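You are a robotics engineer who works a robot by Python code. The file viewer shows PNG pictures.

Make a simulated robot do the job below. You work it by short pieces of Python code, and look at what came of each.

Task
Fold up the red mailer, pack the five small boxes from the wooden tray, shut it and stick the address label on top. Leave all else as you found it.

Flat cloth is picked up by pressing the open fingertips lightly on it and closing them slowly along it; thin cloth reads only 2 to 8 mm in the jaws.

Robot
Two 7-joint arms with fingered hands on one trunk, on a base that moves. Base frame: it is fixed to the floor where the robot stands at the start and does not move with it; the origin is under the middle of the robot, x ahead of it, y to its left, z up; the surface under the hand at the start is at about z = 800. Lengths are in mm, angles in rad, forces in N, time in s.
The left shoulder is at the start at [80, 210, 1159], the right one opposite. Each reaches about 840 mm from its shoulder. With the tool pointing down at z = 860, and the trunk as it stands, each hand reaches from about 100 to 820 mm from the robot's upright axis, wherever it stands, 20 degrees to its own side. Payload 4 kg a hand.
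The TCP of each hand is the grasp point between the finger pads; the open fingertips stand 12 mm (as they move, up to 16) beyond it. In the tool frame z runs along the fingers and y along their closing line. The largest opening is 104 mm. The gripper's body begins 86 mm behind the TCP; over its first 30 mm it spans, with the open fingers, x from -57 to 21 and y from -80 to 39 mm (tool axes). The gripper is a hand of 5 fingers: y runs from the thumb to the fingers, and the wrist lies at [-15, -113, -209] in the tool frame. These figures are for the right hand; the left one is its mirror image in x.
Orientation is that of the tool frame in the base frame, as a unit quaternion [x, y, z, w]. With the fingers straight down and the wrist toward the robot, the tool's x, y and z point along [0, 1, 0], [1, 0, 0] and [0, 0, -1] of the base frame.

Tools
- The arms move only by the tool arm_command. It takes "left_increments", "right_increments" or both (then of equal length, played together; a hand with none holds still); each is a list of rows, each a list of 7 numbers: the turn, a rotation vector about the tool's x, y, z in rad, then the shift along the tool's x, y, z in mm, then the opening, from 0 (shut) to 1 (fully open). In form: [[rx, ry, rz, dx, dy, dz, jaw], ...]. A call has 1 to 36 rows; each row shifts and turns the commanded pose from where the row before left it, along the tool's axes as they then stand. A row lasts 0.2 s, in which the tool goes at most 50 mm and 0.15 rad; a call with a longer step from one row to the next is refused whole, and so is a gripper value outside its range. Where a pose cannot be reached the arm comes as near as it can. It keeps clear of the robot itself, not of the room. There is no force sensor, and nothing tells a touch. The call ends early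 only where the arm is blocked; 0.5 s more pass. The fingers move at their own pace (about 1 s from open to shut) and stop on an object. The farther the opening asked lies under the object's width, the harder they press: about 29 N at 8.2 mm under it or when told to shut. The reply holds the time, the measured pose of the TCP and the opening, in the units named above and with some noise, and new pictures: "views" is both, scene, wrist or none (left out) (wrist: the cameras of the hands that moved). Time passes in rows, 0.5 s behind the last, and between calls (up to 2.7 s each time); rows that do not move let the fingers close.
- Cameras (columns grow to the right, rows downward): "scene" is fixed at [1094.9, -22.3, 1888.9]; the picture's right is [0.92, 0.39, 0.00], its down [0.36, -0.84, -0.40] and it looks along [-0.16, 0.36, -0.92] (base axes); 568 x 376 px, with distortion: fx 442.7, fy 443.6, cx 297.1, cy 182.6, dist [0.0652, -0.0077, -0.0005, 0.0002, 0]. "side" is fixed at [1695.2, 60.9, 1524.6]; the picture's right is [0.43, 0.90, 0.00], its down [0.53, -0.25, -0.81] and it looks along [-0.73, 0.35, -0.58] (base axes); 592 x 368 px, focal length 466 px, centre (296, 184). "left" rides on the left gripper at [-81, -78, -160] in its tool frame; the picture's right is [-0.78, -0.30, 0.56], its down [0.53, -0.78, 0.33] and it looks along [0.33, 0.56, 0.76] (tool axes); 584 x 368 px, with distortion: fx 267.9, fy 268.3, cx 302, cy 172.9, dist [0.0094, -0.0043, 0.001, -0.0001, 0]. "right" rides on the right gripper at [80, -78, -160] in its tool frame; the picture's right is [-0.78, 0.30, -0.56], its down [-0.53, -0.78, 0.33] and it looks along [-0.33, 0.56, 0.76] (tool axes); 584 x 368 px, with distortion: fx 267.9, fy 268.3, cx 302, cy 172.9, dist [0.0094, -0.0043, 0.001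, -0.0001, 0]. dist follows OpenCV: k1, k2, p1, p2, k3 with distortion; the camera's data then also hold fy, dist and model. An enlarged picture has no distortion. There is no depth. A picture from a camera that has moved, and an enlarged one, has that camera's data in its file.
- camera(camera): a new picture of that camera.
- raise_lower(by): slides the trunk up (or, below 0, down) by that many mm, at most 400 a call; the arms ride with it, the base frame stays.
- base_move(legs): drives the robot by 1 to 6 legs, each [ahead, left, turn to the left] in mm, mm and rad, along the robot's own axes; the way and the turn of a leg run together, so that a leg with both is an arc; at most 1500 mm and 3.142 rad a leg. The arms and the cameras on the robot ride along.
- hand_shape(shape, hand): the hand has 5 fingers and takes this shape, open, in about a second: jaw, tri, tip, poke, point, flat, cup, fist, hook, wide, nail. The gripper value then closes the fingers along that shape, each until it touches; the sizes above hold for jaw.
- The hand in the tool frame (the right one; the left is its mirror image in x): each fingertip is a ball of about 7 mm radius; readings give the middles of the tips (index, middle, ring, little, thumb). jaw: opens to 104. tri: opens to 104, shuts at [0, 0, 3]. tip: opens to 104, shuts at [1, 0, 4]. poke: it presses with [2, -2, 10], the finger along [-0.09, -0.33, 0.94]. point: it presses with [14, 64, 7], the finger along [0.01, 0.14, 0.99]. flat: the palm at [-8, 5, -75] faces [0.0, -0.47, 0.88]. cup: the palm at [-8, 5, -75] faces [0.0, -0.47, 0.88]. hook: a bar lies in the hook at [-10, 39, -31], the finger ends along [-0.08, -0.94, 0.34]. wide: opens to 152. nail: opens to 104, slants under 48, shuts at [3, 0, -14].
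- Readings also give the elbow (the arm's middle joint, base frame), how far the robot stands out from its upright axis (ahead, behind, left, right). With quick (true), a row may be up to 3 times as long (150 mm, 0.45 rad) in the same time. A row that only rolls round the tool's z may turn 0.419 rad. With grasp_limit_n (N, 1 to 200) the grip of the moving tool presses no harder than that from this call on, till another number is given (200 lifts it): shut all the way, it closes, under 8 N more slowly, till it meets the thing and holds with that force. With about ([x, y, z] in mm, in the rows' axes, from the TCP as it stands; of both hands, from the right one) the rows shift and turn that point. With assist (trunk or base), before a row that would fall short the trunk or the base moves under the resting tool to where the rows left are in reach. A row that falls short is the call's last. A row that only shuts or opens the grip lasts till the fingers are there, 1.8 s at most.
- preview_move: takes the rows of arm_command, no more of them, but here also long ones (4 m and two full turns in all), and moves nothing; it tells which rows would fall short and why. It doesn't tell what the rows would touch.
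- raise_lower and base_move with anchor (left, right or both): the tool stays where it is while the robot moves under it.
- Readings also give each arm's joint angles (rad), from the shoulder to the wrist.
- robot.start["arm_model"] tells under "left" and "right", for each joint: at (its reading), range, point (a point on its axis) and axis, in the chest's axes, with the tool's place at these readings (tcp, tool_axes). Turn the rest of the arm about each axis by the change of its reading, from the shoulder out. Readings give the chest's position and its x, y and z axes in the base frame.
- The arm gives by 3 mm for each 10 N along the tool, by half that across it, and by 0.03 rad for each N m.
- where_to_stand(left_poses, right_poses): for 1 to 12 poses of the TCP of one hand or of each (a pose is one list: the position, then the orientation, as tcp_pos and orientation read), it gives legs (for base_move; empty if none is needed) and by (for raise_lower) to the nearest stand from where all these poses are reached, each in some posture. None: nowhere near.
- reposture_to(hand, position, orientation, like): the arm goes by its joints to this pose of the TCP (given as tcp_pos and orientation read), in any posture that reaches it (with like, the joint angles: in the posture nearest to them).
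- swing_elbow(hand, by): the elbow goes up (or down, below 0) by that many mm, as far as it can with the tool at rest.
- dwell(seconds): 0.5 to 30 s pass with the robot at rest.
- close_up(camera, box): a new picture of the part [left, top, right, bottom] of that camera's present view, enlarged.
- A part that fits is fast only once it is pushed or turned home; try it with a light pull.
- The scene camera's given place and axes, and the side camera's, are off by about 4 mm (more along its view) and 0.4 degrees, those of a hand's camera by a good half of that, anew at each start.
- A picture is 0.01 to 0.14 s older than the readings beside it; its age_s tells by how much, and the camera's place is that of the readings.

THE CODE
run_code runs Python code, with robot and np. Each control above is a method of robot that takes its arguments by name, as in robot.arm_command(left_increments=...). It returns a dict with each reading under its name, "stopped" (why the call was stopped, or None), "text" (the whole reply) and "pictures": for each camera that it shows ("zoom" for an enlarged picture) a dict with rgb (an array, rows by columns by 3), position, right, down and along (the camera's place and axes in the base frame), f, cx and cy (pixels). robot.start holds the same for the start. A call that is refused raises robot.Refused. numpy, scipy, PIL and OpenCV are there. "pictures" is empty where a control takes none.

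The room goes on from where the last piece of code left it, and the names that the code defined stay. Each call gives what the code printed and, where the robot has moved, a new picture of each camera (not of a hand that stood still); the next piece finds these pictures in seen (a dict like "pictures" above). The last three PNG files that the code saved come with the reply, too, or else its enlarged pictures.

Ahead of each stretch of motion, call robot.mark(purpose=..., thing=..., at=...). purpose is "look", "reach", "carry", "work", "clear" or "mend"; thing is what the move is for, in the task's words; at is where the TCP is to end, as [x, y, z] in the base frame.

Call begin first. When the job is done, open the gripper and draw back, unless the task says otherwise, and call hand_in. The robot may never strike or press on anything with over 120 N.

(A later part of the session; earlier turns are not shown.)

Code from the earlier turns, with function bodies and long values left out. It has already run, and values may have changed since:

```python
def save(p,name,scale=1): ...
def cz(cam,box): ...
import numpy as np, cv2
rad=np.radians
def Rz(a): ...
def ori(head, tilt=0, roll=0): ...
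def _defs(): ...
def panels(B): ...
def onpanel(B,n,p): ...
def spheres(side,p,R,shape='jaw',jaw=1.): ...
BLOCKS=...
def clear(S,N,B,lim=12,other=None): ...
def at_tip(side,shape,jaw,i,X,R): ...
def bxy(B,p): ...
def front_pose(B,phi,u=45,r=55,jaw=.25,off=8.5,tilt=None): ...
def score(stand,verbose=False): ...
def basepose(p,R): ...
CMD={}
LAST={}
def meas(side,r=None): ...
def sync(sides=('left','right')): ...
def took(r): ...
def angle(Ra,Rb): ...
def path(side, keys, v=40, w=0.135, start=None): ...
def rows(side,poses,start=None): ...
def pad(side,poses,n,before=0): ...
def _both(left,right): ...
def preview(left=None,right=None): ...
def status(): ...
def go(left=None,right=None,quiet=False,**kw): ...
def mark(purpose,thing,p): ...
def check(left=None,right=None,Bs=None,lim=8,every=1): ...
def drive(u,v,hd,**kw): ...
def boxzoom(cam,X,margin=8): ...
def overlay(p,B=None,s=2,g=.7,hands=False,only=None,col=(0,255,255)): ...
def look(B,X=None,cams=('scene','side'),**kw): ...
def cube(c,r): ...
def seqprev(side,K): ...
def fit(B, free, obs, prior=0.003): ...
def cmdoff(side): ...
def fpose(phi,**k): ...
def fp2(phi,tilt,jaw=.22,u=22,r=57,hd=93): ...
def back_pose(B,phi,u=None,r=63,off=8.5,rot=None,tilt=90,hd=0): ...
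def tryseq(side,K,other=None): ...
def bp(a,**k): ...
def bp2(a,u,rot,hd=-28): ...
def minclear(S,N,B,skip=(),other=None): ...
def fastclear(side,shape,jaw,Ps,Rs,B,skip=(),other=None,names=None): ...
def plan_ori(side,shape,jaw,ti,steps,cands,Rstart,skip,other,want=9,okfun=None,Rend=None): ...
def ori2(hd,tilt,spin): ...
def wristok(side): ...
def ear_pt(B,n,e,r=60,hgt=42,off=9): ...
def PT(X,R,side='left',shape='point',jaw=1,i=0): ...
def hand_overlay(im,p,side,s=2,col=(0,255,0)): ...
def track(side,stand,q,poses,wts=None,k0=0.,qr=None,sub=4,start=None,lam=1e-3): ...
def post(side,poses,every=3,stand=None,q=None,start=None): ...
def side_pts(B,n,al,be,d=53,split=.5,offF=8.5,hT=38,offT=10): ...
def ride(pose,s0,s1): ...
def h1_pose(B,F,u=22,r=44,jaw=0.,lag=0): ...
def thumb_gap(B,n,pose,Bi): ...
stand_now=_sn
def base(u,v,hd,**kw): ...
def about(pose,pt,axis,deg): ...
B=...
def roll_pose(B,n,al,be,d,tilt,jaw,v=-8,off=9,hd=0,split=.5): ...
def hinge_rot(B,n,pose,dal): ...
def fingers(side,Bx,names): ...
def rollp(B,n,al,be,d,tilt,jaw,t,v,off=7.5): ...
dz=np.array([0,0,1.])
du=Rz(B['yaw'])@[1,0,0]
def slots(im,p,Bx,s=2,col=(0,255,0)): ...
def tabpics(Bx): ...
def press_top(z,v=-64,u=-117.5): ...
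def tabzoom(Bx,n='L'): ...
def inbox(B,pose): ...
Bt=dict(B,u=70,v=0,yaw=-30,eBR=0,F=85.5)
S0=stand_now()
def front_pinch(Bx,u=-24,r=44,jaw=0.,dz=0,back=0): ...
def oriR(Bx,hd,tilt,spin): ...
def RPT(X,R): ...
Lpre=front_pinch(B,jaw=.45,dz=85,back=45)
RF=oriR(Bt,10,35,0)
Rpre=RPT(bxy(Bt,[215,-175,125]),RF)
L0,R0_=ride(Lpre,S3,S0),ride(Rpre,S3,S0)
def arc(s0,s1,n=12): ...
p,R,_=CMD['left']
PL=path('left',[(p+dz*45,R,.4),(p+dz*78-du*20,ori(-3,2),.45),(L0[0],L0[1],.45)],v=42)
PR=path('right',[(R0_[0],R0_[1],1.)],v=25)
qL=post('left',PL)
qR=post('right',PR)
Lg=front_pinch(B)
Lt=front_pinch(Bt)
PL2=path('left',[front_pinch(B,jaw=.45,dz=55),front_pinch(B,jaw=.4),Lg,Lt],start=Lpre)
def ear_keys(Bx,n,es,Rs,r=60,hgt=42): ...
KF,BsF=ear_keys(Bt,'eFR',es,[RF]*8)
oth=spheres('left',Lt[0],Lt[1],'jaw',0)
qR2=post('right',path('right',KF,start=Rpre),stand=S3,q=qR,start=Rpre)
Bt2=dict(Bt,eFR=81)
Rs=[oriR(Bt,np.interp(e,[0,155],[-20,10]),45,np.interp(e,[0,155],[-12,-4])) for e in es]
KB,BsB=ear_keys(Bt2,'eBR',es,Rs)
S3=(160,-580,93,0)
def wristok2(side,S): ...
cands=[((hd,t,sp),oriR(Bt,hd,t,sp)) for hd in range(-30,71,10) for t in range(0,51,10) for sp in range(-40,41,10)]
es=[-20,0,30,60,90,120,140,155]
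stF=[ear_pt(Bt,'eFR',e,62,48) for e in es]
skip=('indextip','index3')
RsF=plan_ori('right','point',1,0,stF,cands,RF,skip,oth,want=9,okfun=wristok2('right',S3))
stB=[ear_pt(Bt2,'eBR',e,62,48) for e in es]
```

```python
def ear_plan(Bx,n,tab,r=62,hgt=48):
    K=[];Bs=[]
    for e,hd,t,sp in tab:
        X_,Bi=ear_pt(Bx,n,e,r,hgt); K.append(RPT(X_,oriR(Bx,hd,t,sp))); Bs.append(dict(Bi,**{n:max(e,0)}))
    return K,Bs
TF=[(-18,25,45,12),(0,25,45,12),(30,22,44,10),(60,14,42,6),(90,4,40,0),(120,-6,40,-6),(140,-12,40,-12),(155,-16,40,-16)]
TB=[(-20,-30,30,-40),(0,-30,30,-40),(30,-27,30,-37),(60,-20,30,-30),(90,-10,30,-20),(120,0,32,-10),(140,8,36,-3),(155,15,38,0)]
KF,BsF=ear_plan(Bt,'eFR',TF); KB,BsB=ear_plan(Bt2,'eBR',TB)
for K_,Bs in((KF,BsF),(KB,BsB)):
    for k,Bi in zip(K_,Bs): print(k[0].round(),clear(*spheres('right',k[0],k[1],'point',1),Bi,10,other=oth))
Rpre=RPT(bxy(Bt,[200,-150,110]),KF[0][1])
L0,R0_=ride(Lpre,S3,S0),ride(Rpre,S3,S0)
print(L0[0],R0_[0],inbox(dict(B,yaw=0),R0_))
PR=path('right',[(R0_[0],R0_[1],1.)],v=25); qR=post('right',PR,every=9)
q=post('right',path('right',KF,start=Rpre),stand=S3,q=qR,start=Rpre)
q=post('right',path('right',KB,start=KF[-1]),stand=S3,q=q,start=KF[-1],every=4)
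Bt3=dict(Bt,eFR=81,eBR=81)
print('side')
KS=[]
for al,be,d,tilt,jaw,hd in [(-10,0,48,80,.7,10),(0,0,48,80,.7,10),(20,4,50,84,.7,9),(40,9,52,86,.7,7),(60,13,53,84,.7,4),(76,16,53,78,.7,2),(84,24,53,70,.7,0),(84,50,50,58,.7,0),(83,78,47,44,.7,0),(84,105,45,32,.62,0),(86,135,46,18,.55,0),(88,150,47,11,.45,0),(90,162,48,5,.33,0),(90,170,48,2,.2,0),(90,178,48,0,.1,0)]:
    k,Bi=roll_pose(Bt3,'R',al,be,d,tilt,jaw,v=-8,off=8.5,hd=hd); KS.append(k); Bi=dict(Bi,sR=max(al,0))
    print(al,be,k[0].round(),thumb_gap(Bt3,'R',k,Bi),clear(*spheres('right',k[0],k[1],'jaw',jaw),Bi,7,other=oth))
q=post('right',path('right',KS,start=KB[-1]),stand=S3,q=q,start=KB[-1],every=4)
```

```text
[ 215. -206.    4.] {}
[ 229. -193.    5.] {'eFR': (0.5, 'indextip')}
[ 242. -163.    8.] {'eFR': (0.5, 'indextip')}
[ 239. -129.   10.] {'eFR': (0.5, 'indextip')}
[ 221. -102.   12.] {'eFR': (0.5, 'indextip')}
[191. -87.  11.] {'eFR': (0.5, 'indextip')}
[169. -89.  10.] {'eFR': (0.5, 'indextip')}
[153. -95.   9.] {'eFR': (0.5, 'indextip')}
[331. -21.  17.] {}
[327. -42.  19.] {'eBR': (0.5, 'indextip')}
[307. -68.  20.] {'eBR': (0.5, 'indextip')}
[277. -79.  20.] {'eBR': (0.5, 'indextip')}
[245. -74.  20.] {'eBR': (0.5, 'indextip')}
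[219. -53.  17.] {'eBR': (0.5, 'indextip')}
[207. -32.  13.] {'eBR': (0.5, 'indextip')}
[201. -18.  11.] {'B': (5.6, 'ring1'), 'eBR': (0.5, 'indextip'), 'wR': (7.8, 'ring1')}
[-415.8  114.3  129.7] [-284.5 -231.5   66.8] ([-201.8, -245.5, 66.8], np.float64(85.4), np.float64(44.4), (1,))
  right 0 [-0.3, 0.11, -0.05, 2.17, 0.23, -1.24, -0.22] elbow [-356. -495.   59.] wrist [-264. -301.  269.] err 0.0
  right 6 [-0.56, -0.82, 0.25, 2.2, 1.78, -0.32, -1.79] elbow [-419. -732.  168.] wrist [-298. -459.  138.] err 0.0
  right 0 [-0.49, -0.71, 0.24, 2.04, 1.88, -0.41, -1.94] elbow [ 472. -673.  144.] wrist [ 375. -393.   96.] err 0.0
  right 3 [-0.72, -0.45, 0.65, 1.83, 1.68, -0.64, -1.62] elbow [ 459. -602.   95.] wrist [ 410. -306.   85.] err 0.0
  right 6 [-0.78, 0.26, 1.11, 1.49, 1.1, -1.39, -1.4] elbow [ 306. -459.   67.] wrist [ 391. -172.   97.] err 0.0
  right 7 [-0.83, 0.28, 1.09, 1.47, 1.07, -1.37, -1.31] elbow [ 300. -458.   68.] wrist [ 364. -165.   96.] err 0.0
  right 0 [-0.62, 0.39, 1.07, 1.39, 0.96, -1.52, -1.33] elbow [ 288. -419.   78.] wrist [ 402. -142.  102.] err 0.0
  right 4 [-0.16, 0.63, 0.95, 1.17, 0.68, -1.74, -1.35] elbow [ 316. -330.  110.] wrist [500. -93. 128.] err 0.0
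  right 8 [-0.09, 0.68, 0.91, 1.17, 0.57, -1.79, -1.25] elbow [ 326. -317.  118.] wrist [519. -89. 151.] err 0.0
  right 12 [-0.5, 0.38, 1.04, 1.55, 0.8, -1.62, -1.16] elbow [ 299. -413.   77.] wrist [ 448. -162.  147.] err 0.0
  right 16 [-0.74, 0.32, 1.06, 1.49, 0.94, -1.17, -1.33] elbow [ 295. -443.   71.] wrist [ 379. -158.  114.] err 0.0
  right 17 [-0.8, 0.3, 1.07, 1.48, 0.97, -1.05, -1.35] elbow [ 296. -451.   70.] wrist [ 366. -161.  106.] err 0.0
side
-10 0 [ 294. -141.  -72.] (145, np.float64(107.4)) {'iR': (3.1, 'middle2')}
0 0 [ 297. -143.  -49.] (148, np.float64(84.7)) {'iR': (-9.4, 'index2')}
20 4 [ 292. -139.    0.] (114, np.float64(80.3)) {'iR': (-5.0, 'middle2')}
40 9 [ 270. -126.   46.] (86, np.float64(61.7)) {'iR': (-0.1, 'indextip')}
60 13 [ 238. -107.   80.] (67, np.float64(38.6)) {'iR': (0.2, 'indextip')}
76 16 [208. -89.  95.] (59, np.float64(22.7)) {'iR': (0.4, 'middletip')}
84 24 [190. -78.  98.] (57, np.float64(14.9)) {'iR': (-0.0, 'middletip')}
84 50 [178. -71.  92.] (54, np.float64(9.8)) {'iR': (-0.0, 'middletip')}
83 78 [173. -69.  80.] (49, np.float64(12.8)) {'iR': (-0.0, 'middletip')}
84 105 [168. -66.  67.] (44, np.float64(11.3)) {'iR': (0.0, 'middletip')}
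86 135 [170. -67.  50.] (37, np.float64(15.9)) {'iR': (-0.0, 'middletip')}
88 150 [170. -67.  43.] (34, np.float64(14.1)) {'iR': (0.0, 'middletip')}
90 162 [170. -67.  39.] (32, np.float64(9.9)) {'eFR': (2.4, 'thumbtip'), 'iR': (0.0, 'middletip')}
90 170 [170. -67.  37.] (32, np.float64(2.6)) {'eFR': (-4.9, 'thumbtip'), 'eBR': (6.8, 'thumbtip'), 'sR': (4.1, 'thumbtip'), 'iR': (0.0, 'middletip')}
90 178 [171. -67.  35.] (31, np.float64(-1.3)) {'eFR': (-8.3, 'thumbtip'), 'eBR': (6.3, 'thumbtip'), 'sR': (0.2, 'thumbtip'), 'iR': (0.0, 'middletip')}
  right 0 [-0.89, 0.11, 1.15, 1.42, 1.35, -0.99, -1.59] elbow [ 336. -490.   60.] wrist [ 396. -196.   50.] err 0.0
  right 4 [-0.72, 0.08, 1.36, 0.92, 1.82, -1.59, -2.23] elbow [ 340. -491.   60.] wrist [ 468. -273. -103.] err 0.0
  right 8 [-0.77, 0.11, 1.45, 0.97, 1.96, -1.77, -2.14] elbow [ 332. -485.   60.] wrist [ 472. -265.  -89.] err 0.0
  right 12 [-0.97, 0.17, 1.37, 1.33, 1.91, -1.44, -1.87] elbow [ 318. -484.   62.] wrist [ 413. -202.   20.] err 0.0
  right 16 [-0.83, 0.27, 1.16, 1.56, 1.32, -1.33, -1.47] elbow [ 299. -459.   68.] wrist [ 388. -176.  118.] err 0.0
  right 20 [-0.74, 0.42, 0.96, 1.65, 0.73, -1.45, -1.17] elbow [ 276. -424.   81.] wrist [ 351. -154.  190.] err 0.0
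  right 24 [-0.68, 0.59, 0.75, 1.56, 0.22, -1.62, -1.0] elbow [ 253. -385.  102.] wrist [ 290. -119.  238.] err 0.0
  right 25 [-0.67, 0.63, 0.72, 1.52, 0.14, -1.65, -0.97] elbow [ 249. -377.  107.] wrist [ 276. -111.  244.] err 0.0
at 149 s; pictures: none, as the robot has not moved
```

```python
TF=[(-18,10,35,0),(0,10,35,0),(30,10,36,0),(60,8,37,0),(90,3,38,0),(120,-4,39,-5),(140,-9,40,-10),(155,-13,40,-14)]
KF,BsF=ear_plan(Bt,'eFR',TF)
for k,Bi in zip(KF,BsF): print(k[0].round(),clear(*spheres('right',k[0],k[1],'point',1),Bi,10,other=oth))
for S3 in[(150,-610,93,0),(130,-615,90,0)]:
    print('=====',S3)
    Rpre=RPT(bxy(Bt,[200,-140,105]),KF[0][1])
    L0,R0_=ride(Lpre,S3,S0),ride(Rpre,S3,S0)
    PR=path('right',[(R0_[0],R0_[1],1.)],v=25); qR=post('right',PR,every=9)
    q=post('right',path('right',KF,start=Rpre),stand=S3,q=qR,start=Rpre,every=5)
    q=post('right',path('right',KB,start=KF[-1]),stand=S3,q=q,start=KF[-1],every=6)
    q=post('right',path('right',KS,start=KB[-1]),stand=S3,q=q,start=KB[-1],every=6)
```

```text
[ 218. -210.    9.] {}
[ 232. -197.   11.] {'eFR': (0.4, 'index2')}
[ 244. -167.   12.] {'eFR': (0.5, 'indextip')}
[ 241. -132.   13.] {'eFR': (0.5, 'indextip')}
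[ 222. -102.   14.] {'eFR': (0.5, 'indextip')}
[192. -88.  12.] {'eFR': (0.5, 'indextip')}
[169. -89.  10.] {'eFR': (0.5, 'indextip')}
[153. -96.   9.] {'eFR': (0.5, 'indextip')}
===== (150, -610, 93, 0)
  right 0 [-0.27, 0.13, -0.03, 2.15, 0.29, -1.28, -0.25] elbow [-352. -489.   59.] wrist [-252. -301.  271.] err 0.0
  right 5 [-0.08, -0.41, 0.27, 2.18, 1.19, -1.09, -1.14] elbow [-457. -608.   92.] wrist [-225. -434.  174.] err 0.0
  right 0 [-0.09, -0.39, 0.24, 2.03, 1.23, -1.01, -1.27] elbow [ 371. -652.   88.] wrist [ 391. -355.  132.] err 0.0
  right 5 [-0.07, 0.17, 0.34, 1.5, 1.21, -1.26, -1.37] elbow [ 347. -490.   60.] wrist [ 410. -200.  107.] err 0.0
  right 7 [-0.16, 0.24, 0.28, 1.38, 1.23, -1.21, -1.27] elbow [ 341. -471.   63.] wrist [ 361. -173.   96.] err 0.0
  right 0 [-0.06, 0.33, 0.31, 1.3, 1.18, -1.33, -1.27] elbow [ 342. -442.   69.] wrist [ 400. -149.  102.] err 0.0
  right 6 [0.25, 0.66, 0.31, 0.97, 0.95, -1.58, -1.21] elbow [ 384. -355.  110.] wrist [518. -87. 140.] err 0.0
  right 12 [0.08, 0.35, 0.3, 1.43, 0.99, -1.46, -1.06] elbow [ 353. -436.   71.] wrist [ 448. -162.  147.] err 0.0
  right 17 [-0.12, 0.28, 0.26, 1.37, 1.11, -0.92, -1.27] elbow [ 341. -458.   65.] wrist [ 366. -161.  106.] err 0.0
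  right 0 [-0.09, 0.16, 0.31, 1.32, 1.4, -0.95, -1.58] elbow [ 347. -493.   60.] wrist [ 396. -196.   50.] err 0.0
  right 6 [0.25, 0.26, 0.52, 0.52, 1.8, -1.82, -2.37] elbow [ 359. -460.   65.] wrist [ 479. -276. -141.] err 0.0
  right 12 [-0.11, 0.16, 0.4, 1.22, 2.03, -1.36, -1.91] elbow [ 345. -492.   60.] wrist [ 413. -202.   20.] err 0.0
  right 18 [-0.09, 0.3, 0.24, 1.52, 1.19, -1.22, -1.24] elbow [ 343. -452.   67.] wrist [ 374. -167.  157.] err 0.0
  right 24 [-0.14, 0.56, 0.03, 1.43, 0.52, -1.51, -0.79] elbow [ 330. -380.   95.] wrist [ 290. -119.  238.] err 0.0
  right 25 [-0.15, 0.6, 0.01, 1.4, 0.47, -1.55, -0.76] elbow [ 327. -370.  101.] wrist [ 276. -111.  244.] err 0.0
===== (130, -615, 90, 0)
  right 0 [-0.26, 0.14, -0.02, 2.14, 0.31, -1.29, -0.26] elbow [-351. -487.   59.] wrist [-249. -300.  271.] err 0.0
  right 5 [-0.04, -0.32, 0.27, 2.13, 1.2, -1.2, -1.15] elbow [-444. -586.   81.] wrist [-207. -427.  174.] err 0.0
  right 0 [-0.05, -0.31, 0.24, 1.98, 1.23, -1.11, -1.28] elbow [ 343. -647.   79.] wrist [ 391. -355.  132.] err 0.0
  right 5 [-0.04, 0.23, 0.29, 1.43, 1.21, -1.3, -1.39] elbow [ 334. -488.   63.] wrist [ 410. -200.  107.] err 0.0
  right 7 [-0.13, 0.29, 0.24, 1.32, 1.24, -1.25, -1.29] elbow [ 328. -470.   66.] wrist [ 361. -173.   96.] err 0.0
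  right 0 [-0.03, 0.39, 0.27, 1.22, 1.19, -1.35, -1.3] elbow [ 333. -441.   74.] wrist [ 400. -149.  102.] err 0.0
  right 6 [0.26, 0.73, 0.25, 0.85, 0.97, -1.56, -1.24] elbow [ 385. -356.  123.] wrist [518. -87. 140.] err 0.0
  right 12 [0.11, 0.41, 0.24, 1.35, 1.01, -1.47, -1.09] elbow [ 348. -436.   76.] wrist [ 448. -162.  147.] err 0.0
  right 17 [-0.1, 0.33, 0.22, 1.3, 1.13, -0.95, -1.31] elbow [ 330. -457.   69.] wrist [ 366. -161.  106.] err 0.0
  right 0 [-0.06, 0.22, 0.28, 1.25, 1.4, -1.0, -1.6] elbow [ 333. -490.   62.] wrist [ 396. -196.   50.] err 0.0
  right 6 [0.31, 0.35, 0.46, 0.39, 1.74, -1.84, -2.39] elbow [ 359. -452.   71.] wrist [ 479. -276. -141.] err 0.0
  right 12 [-0.09, 0.23, 0.4, 1.15, 1.99, -1.41, -1.89] elbow [ 329. -487.   63.] wrist [ 413. -202.   20.] err 0.0
  right 18 [-0.07, 0.35, 0.21, 1.45, 1.21, -1.25, -1.26] elbow [ 332. -452.   71.] wrist [ 374. -167.  157.] err 0.0
  right 24 [-0.12, 0.6, -0.01, 1.37, 0.56, -1.5, -0.82] elbow [ 324. -384.  101.] wrist [ 290. -119.  238.] err 0.0
  right 25 [-0.13, 0.64, -0.04, 1.34, 0.5, -1.54, -0.79] elbow [ 321. -375.  107.] wrist [ 276. -111.  244.] err 0.0
at 149 s; pictures: none, as the robot has not moved
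```

```python
print(np.array(robot.start['arm_model']['right']['range']).round(2).tolist())
S3=(150,-610,93,0)
L0,R0_=ride(Lpre,S3,S0),ride(Rpre,S3,S0)
p,R,_=CMD['left']
PL=path('left',[(p+dz*45,R,.4),(p+dz*78-du*20,ori(-3,2),.45),(L0[0],L0[1],.45)],v=42)
PR=path('right',[(R0_[0],R0_[1],1.)],v=22,w=.08)
check(PL,PR,B,lim=8)
for s in arc(S0,S3):
    l,r=ride(Lpre,S3,s),ride(Rpre,S3,s); cl=clear(*spheres('left',l[0],l[1],'jaw',.45),B,25); cr=clear(*spheres('right',r[0],r[1],'jaw',1),B,25)
    if cl or cr: print(np.round(s[:3]),cl,cr)
preview(PL,PR)
mark('clear','red mailer: near side wall',PL[-1][0])
go(PL,PR)
mark('reach','red mailer: front wall, to fold the far side',Lpre[0])
r=base(*S3[:3])
```

```text
[[-1.87, 1.87], [-1.15, 2.16], [-2.57, 2.57], [0.03, 2.57], [-2.86, 2.86], [-2.01, 2.01], [-3.0, 3.0]]
8 rows: every row is in reach
left at [-386.4  129.3  129.1] off [ 0.4  2.4 -0.6] rot 0.006 w 44.4 q [0.33, 0.53, -0.06, 1.9, 0.36, -1.74, -0.31] elbow [-604.   -84.3   87.5]
right at [-248.  -221.5   68. ] off [-1.1  0.3  0.7] rot 0.005 w 102.8 q [-0.06, -0.42, 0.28, 2.18, 1.22, -1.1, -1.16] elbow [-463.1 -603.5   93.4]
clock 151.5 stand [-567.6 -411.6   44.9   -1.4]
left at [-116.  -117.4  129.2] off [0. 0. 0.] rot 0.0 w 44.4 q [0.33, 0.52, -0.06, 1.9, 0.35, -1.74, -0.3] elbow [-105.5 -417.1   89.1]
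right at [ 234.8 -255.1   67.6] off [0. 0. 0.] rot 0.0 w 102.8 q [-0.06, -0.43, 0.28, 2.18, 1.22, -1.1, -1.16] elbow [ 366.5 -672.6   95.1]
clock 155.8 stand [ 153.3 -615.    91.8   -0.4]
at 156 s; pictures: scene, right, left, side
```

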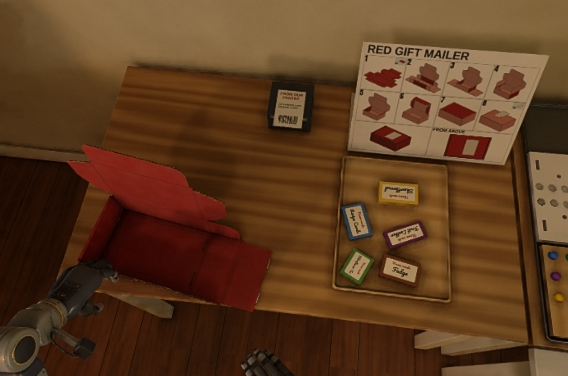

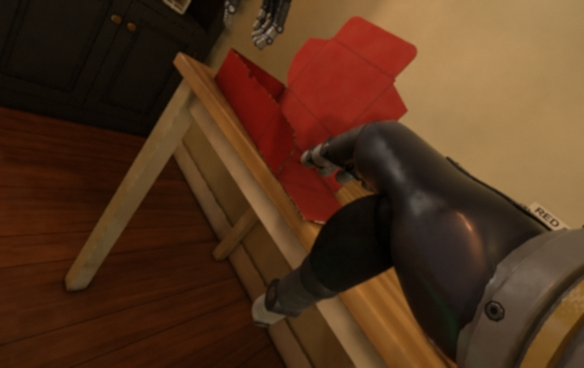

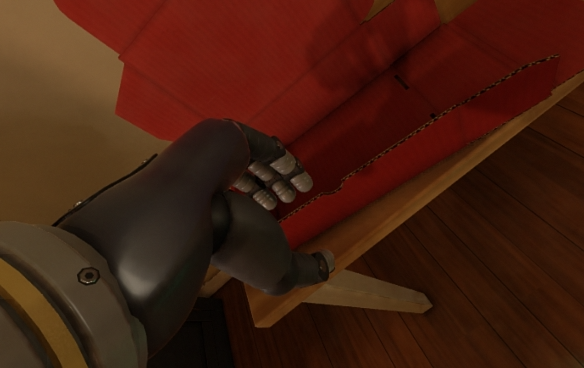

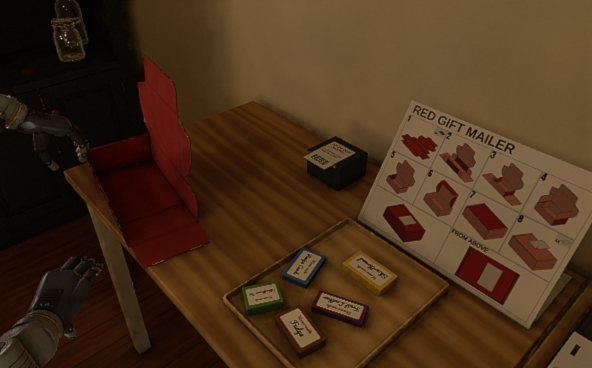

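```python
Xb=np.vstack([panels(B)[k] for k in('base','F','B','sR')]+[cube(CMD['left'][0],(40,40,30))])
V=look(B,Xb,cams=('scene','side','left'),hands=True,only=('base','F','B','sR','iR','eFR','eBR','sL'))
```

```text
at 156 s; pictures: a.png, b.png, c.png
```

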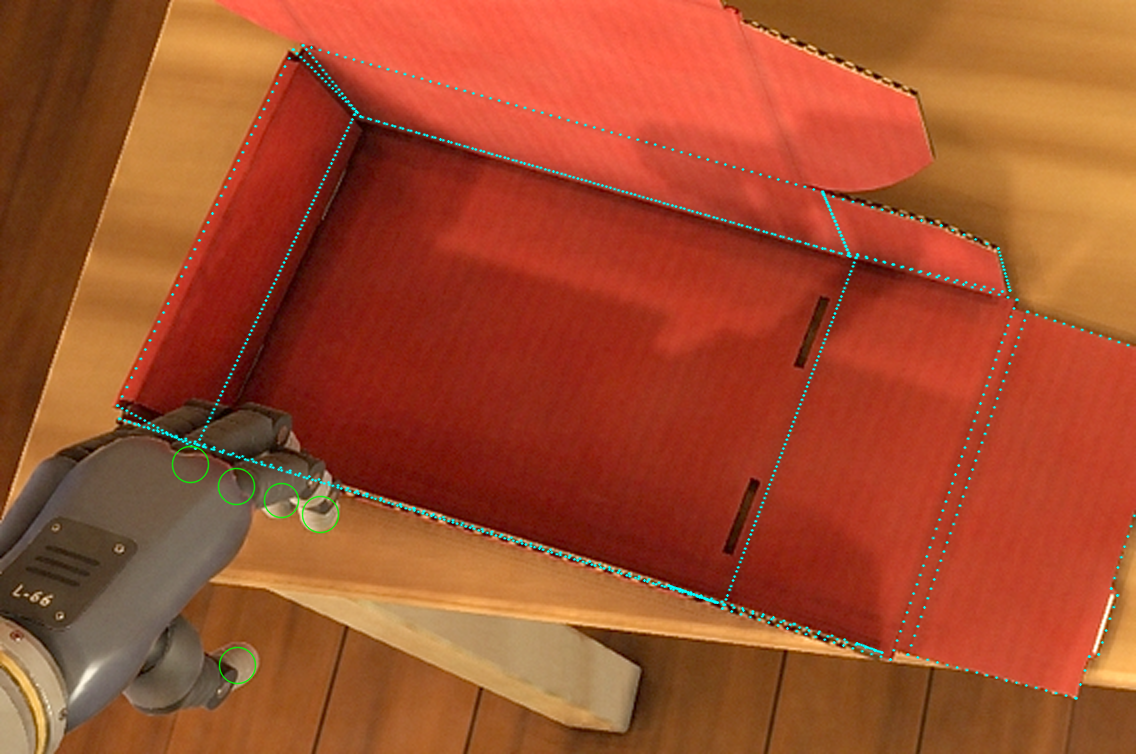

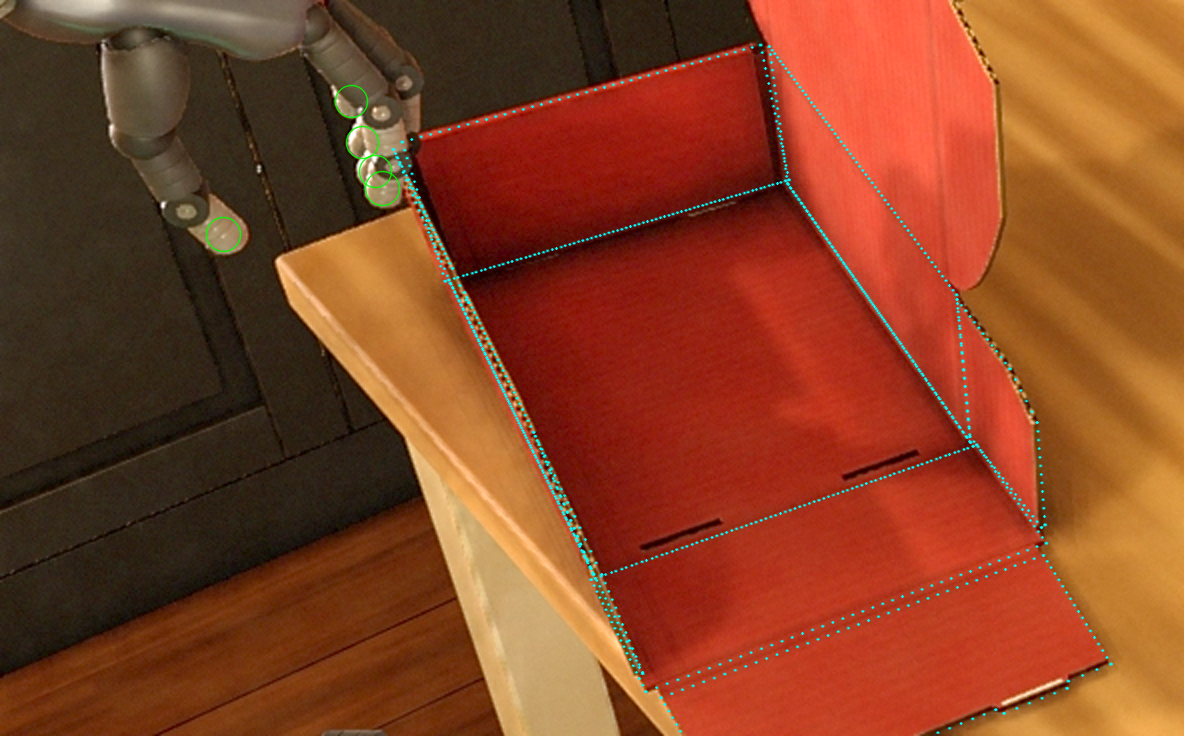

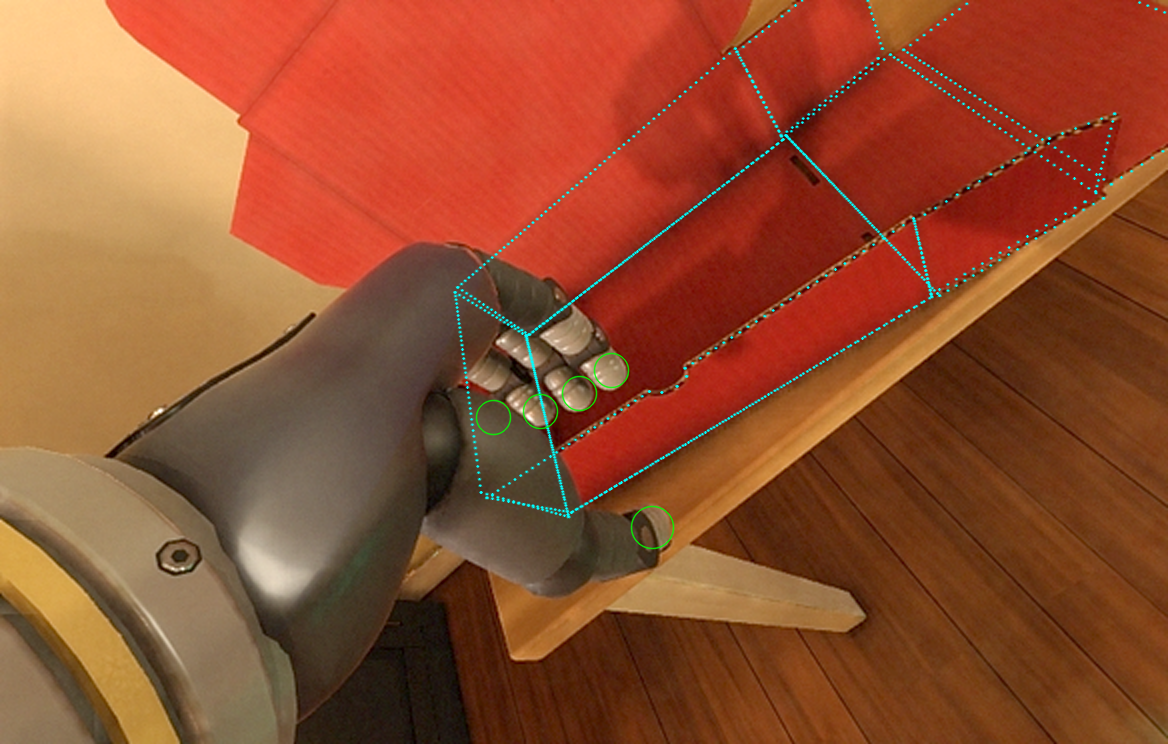

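```python
UP=-10
Lg=front_pinch(B,u=UP); Lt=front_pinch(Bt,u=UP); oth=spheres('left',Lt[0],Lt[1],'jaw',0)
for k,Bi in list(zip(KF,BsF))[3:]+list(zip(KB,BsB))[4:]:
    print(clear(*spheres('right',k[0],k[1],'point',1),Bi,25,other=oth).get('other'),clear(*oth,Bi,15))
print([clear(*spheres('right',k[0],k[1],'jaw',k[2]),Bt3,25,other=oth).get('other') for k in KS])
PL=path('left',[front_pinch(B,u=UP,jaw=.42,dz=58,back=4),(*front_pinch(B,u=UP,jaw=.35,dz=25),25),(*front_pinch(B,u=UP,jaw=.25),18)],v=35)
check(PL,None,B,lim=9); print(len(PL))
```

```text
None {'F': (-1.5, 'thumbtip')}
None {'F': (-1.5, 'thumbtip')}
None {'F': (-1.5, 'thumbtip')}
None {'F': (-1.5, 'thumbtip')}
None {'F': (-1.5, 'thumbtip')}
None {'F': (-1.5, 'thumbtip')}
None {'F': (-1.5, 'thumbtip')}
None {'F': (-1.5, 'thumbtip')}
None {'F': (-1.5, 'thumbtip')}
[None, None, None, None, None, None, None, None, None, None, None, None, None, None, None]
5
at 156 s; pictures: none, as the robot has not moved
```

```python
mark('reach','red mailer: front wall',Lg[0])
go(PL+[Lg,Lg],None,grasp_limit_n=28)
print(LAST['left_fingertips'])
Bs=[dict(B,**{k:B[k]+(Bt[k]-B[k])*f for k in('u','v','yaw')}) for f in(.5,1)]
K=[front_pinch(b_,u=UP) for b_ in Bs]
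PL=path('left',K,v=24,w=.06); PL.append((PL[-1][0]-dz*5,PL[-1][1],0.))
mark('carry','red mailer: far side over the table edge',PL[-1][0])
go(PL,None)
Xb=np.vstack([panels(Bt)[k] for k in('base','F','B','sR','iR')])
V=look(Bt,Xb,cams=('scene','side'),hands=True)
```

```text
left at [-106.8  -67.1   47.3] off [ 0.5  0.1 -1.1] rot 0.005 w 0.5 q [0.28, 0.44, -0.09, 1.65, 0.3, -1.41, -0.34] elbow [ -95.2 -435.1   81.8]
right at [ 235.  -253.9   67.5] off [ 0.2  1.2 -0.1] rot 0.002 w 102.8 q [-0.06, -0.43, 0.28, 2.18, 1.22, -1.1, -1.16] elbow [ 366.5 -672.6   95.1]
clock 158.9 stand [ 153.4 -614.9   91.8    0.1]
[[-6.3, 6.0, 4.0], [9.5, 5.0, 2.6], [28.0, 2.7, -0.2], [41.6, 3.0, -12.8], [0.1, -7.3, 2.4]]
left at [ 20.2 -68.1  47.5] off [ 0.9 -0.1  4.1] rot 0.006 w 0.1 q [0.11, 0.47, -0.19, 1.61, 0.4, -1.4, -0.39] elbow [ -79.7 -426.1   83.4]
right at [ 235.1 -254.4   67.7] off [0.3 0.6 0.1] rot 0.003 w 102.8 q [-0.06, -0.43, 0.28, 2.18, 1.22, -1.1, -1.16] elbow [ 366.5 -672.6   95.1]
clock 160.5 stand [ 153.4 -614.9   91.8    0.8]
at 161 s; pictures: scene, left, side, a.png, b.png
```

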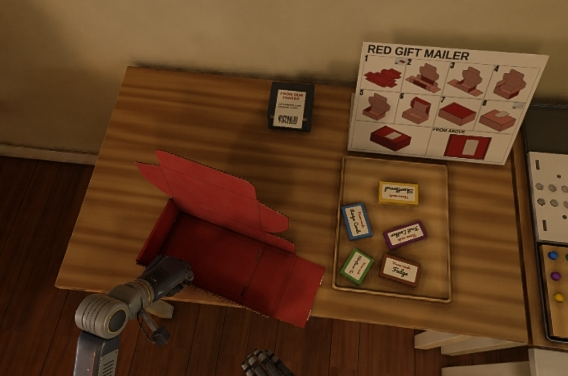

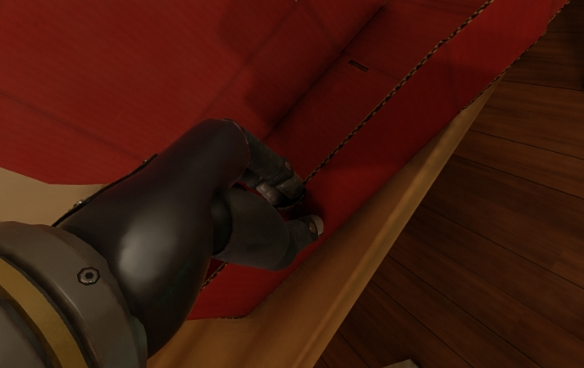

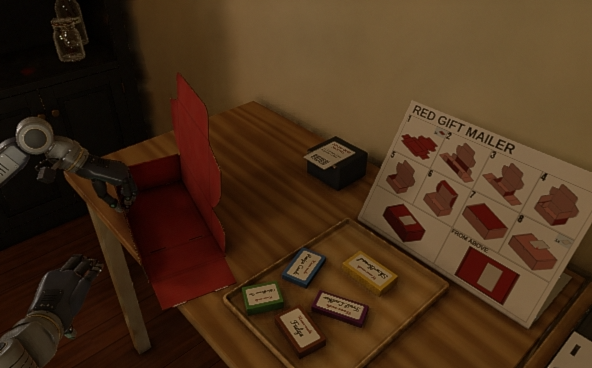

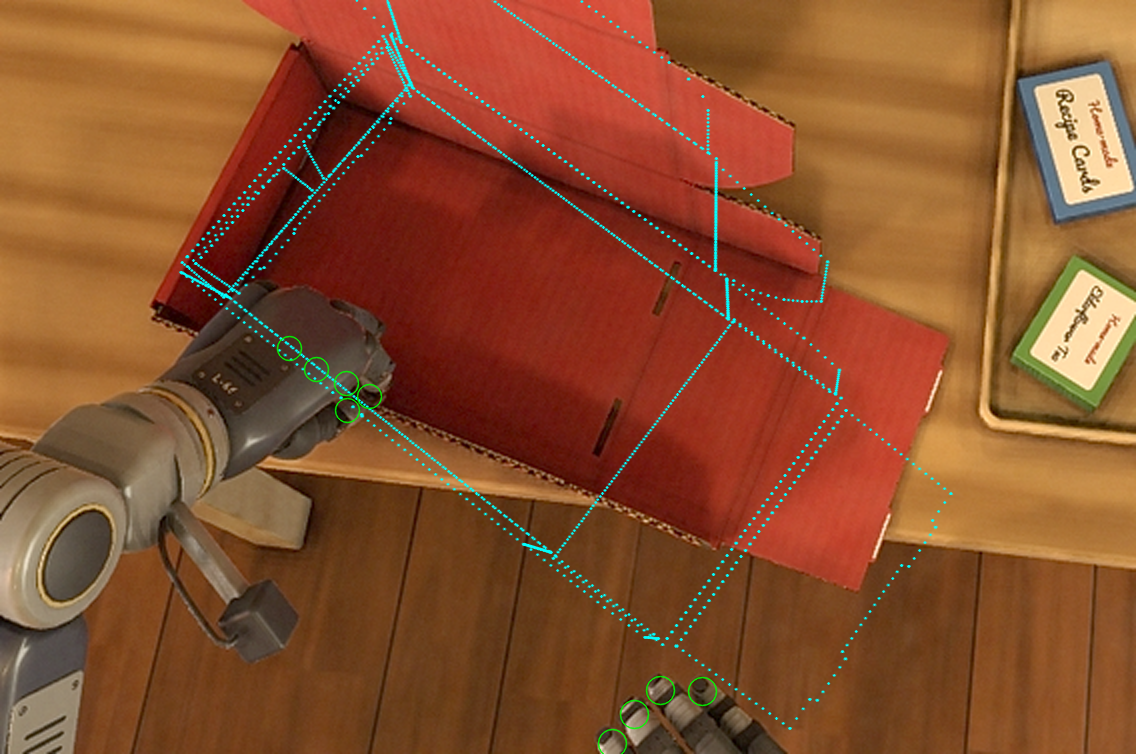

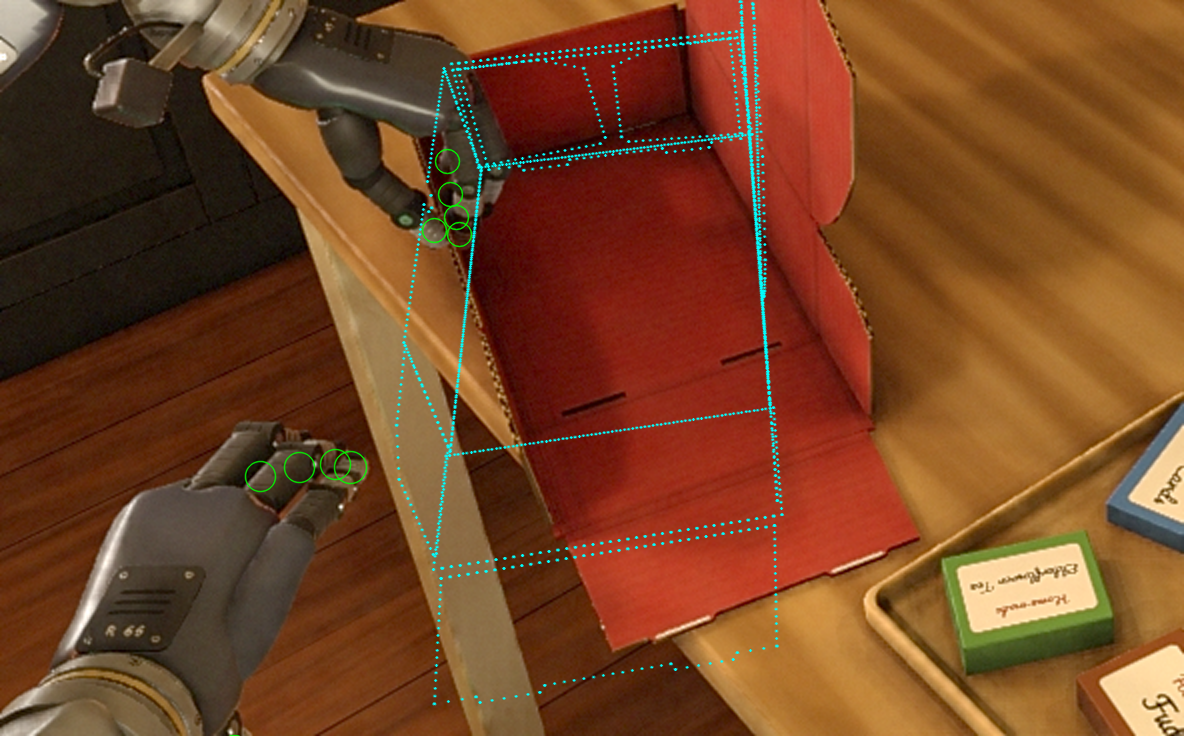

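```python
a,b=V['scene'],V['side']
obs=[(a,'iR',(284,76,1.5),(948,336)),(a,'iR',(284,-76,1.5),(859,591)),(a,'sR',(202.5,83,1.5),(826,281)),(a,'sR',(202.5,-83,1.5),(719,548)),
(b,'iR',(284,76,1.5),(919,538)),(b,'iR',(284,-76,1.5),(612,650)),(b,'sR',(202.5,83,1.5),(872,428)),(a,'base',(119,43,1.5),(668,288)),(a,'base',(119,-43,1.5),(607,427)),
(a,'sL',(-202.5,-83,-1.5),(151,304)),(a,'F',(-122.3,-158,0),(154,318)),(a,'eBR',(199.5,141,0),(820,240)),(b,'eBR',(199.5,141,0),(870,330)),
(a,'wR',(182,287,0),(794,127)),(a,'wR',(182,228,0),(793,175)),(a,'lid',(114.5,317.3,0),(660,51))]
Bf=fit(dict(Bt,yaw=-16),['u','v','yaw','F','B','lid','eBR'],obs)
fingers('left',Bf,('F',))
save(overlay(cz('left',[150,90,450,279]),Bf,hands=True,only=('base','F')),'a.png')
```

```text
{'u': 52.4, 'v': 12.2, 'yaw': -15.0, 'F': 85.2, 'B': 87.8, 'lid': -4.3, 'eBR': -2.8} res mm [1.1 1.1 3.2 1.9 0.9 0.7 1.9 0.9 0.4 1.4 0.7 0.5 4.  0.4 0.5 3.6]
tips [[-5.9, 6.7, 4.1], [9.3, 4.6, 3.3], [26.9, 0.9, -0.8], [42.2, 1.7, -13.0], [-1.6, -6.1, 1.2]] w 0.1
F [[-2.9, -123.6, 4.3], [-18.1, -124.0, 6.1], [-36.2, -127.6, 7.0], [-51.1, -139.4, 11.7], [-10.4, -126.3, -7.0]]
at 161 s; pictures: a.png
```

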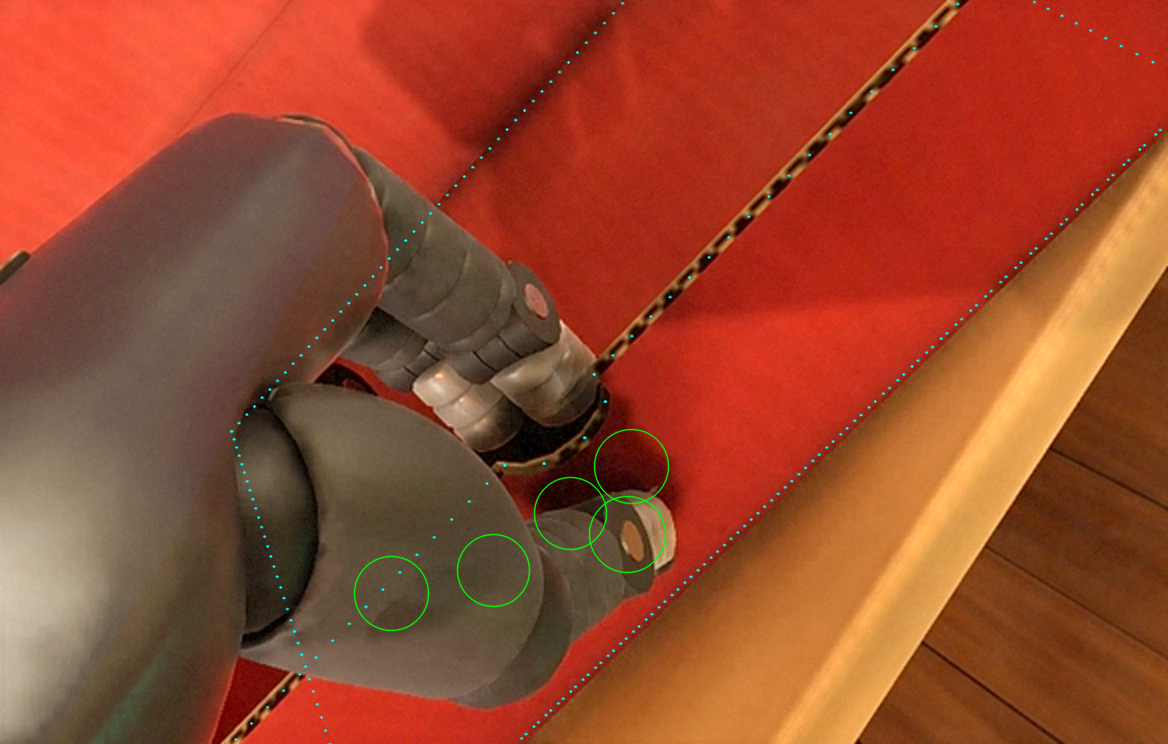

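```python
p,R,_=CMD['left']; pm=meas('left')[0]
K=[(np.array([p[0]-3,p[1],48.]),Rz(-1)@R,0.),(np.array([p[0]-28,p[1]+1,48.]),Rz(-10)@R,0.)]
PL=path('left',K,v=10,w=.05); PL.append((PL[-1][0]-dz*5,PL[-1][1],0.))
mark('carry','red mailer: far side over the table edge',PL[-1][0])
go(PL,None)
Bt=dict(Bf,u=42,v=2,yaw=-28)
V=look(Bt,Xb,cams=('scene','side'),hands=True)
```

```text
left at [ -7.4 -65.8  45.8] off [1.4 1.1 2.8] rot 0.011 w 0.1 q [0.2, 0.52, -0.17, 1.53, 0.56, -1.47, -0.65] elbow [ -94.9 -417.3   84.7]
right at [ 235.7 -255.2   67.1] off [ 0.9 -0.2 -0.5] rot 0.003 w 102.8 q [-0.06, -0.43, 0.28, 2.18, 1.22, -1.1, -1.16] elbow [ 366.5 -672.6   95.1]
clock 161.9 stand [ 153.4 -614.9   91.8    0.8]
at 162 s; pictures: scene, left, side, a.png, b.png
```

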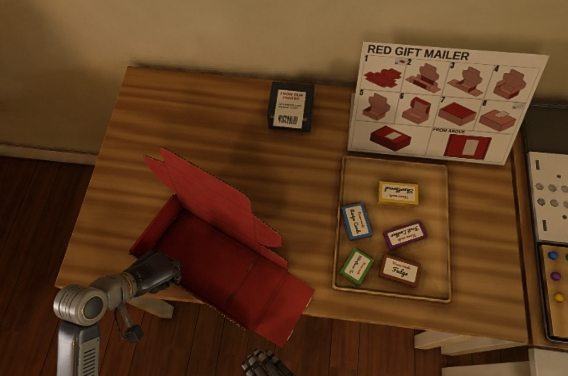

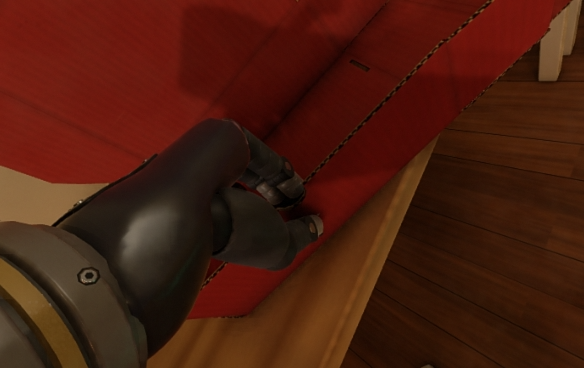

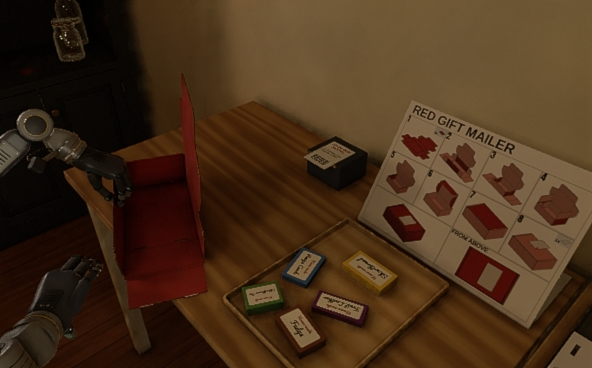

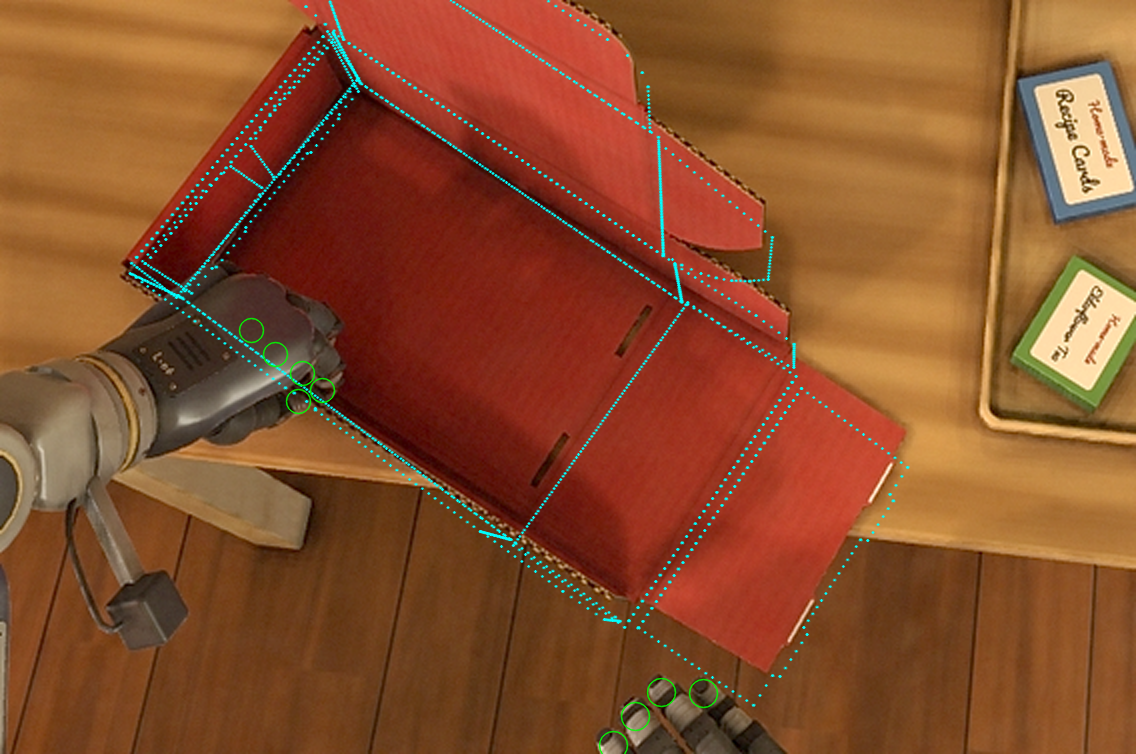

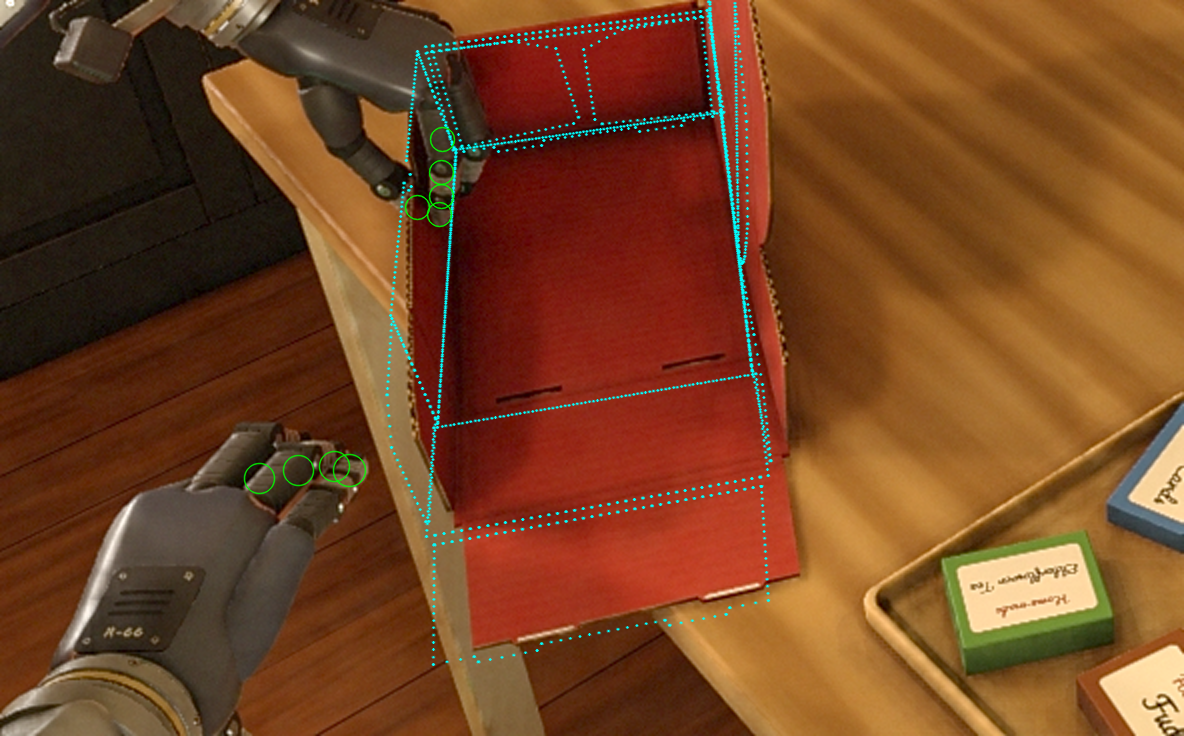

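```python
a,b=V['scene'],V['side']
obs=[(a,'iR',(284,76,1.5),(906,431)),(a,'iR',(284,-76,1.5),(769,671)),(a,'sR',(202.5,83,1.5),(796,359)),(a,'sR',(202.5,-83,1.5),(644,604)),
(b,'iR',(284,76,1.5),(799,574)),(b,'iR',(284,-76,1.5),(472,647)),(b,'sR',(202.5,83,1.5),(789,455)),(b,'sR',(202.5,-83,1.5),(455,526)),(a,'base',(119,43,1.5),(633,331)),(a,'base',(119,-43,1.5),(550,460)),
(b,'base',(119,43,1.5),(694,361)),(b,'base',(119,-43,1.5),(529,394)),
(a,'sL',(-202.5,-83,-1.5),(123,263)),(a,'F',(-122.3,-158,0),(125,277)),(a,'eBR',(199.5,141,0),(789,313)),(b,'eBR',(199.5,141,0),(787,358)),(b,'eFR',(199.5,-141,0),(414,432)),
(a,'wR',(182,287,0),(765,206)),(a,'wR',(182,228,0),(762,248)),(a,'lid',(114.5,317.3,0),(641,104))]
Bf=fit(dict(Bt,yaw=-25),['u','v','yaw','F','B','lid','eBR','eFR','wR'],obs); B=dict(Bf)
oth=spheres('left',*meas('left'),'jaw',0)
B2=dict(B,eFR=81); B3=dict(B,eFR=81,eBR=81)
KF,BsF=ear_plan(B,'eFR',TF); KB,BsB=ear_plan(B2,'eBR',TB)
for K_,Bs in((KF,BsF),(KB,BsB)):
    for k,Bi in zip(K_,Bs): print(k[0].round(),clear(*spheres('right',k[0],k[1],'point',1),Bi,10,other=oth))
print('side')
for al,be,d,tilt,jaw,hd,v in [(-14,0,58,80,.5,10,-25),(0,0,58,80,.5,10,-25),(20,4,57,84,.5,9,-25),(40,9,55,86,.55,7,-20),(60,13,53,84,.7,4,-14),(76,16,53,78,.7,2,-8)]:
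    k,Bi=roll_pose(B3,'R',al,be,d,tilt,jaw,v=v,off=8.5,hd=hd); Bi=dict(Bi,sR=max(al,0))
    print(al,be,k[0].round(),clear(*spheres('right',k[0],k[1],'jaw',jaw),Bi,25,other=oth))
```

```text
{'u': 37.3, 'v': 7.4, 'yaw': -25.1, 'F': 85.5, 'B': 85.9, 'lid': -1.9, 'eBR': -1.7, 'eFR': -2.0, 'wR': 1.8} res mm [1.  1.7 7.7 5.5 1.1 1.  1.3 1.  0.7 0.2 0.7 0.7 1.3 1.3 0.6 3.1 3.6 0.5 0.2 4.3]
[ 203. -189.    9.] {}
[ 216. -175.   11.] {'eFR': (0.4, 'index2')}
[ 225. -144.   12.] {'eFR': (0.5, 'indextip')}
[ 219. -110.   13.] {'eFR': (0.5, 'indextip')}
[198. -81.  13.] {'eFR': (0.5, 'indextip')}
[166. -70.  12.] {'eFR': (0.5, 'indextip')}
[143. -73.  10.] {'eFR': (0.5, 'indextip')}
[128. -81.   9.] {'eFR': (0.5, 'indextip')}
[300.   9.  17.] {}
[297. -12.  19.] {'eBR': (0.5, 'indextip')}
[280. -39.  20.] {'eBR': (0.5, 'indextip')}
[251. -54.  20.] {'eBR': (0.5, 'indextip')}
[218. -51.  20.] {'eBR': (0.5, 'indextip')}
[190. -32.  18.] {'eBR': (0.5, 'indextip')}
[176. -12.  13.] {'eBR': (0.5, 'indextip')}
[170.   2.  11.] {'B': (5.6, 'ring1'), 'eBR': (0.5, 'indextip'), 'wR': (7.1, 'ring1')}
side
-14 0 [ 271. -131.  -73.] {'iR': (11.0, 'middle2'), 'table': (1.0, 'little3'), 'apron': (22.9, 'littletip')}
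0 0 [ 276. -134.  -39.] {'iR': (-8.9, 'ring3'), 'table': (-0.4, 'littletip')}
20 4 [ 268. -129.   13.] {'iR': (-7.5, 'middle2'), 'table': (24.9, 'thumbtip')}
40 9 [ 244. -112.   56.] {'iR': (-0.2, 'indextip'), 'table': (17.4, 'thumbtip')}
60 13 [211. -90.  80.] {'iR': (0.2, 'indextip'), 'table': (23.0, 'thumb2')}
76 16 [182. -70.  95.] {'sR': (24.2, 'thumbtip'), 'iR': (0.4, 'middletip'), 'table': (22.3, 'wrist')}
at 162 s; pictures: none, as the robot has not moved
```

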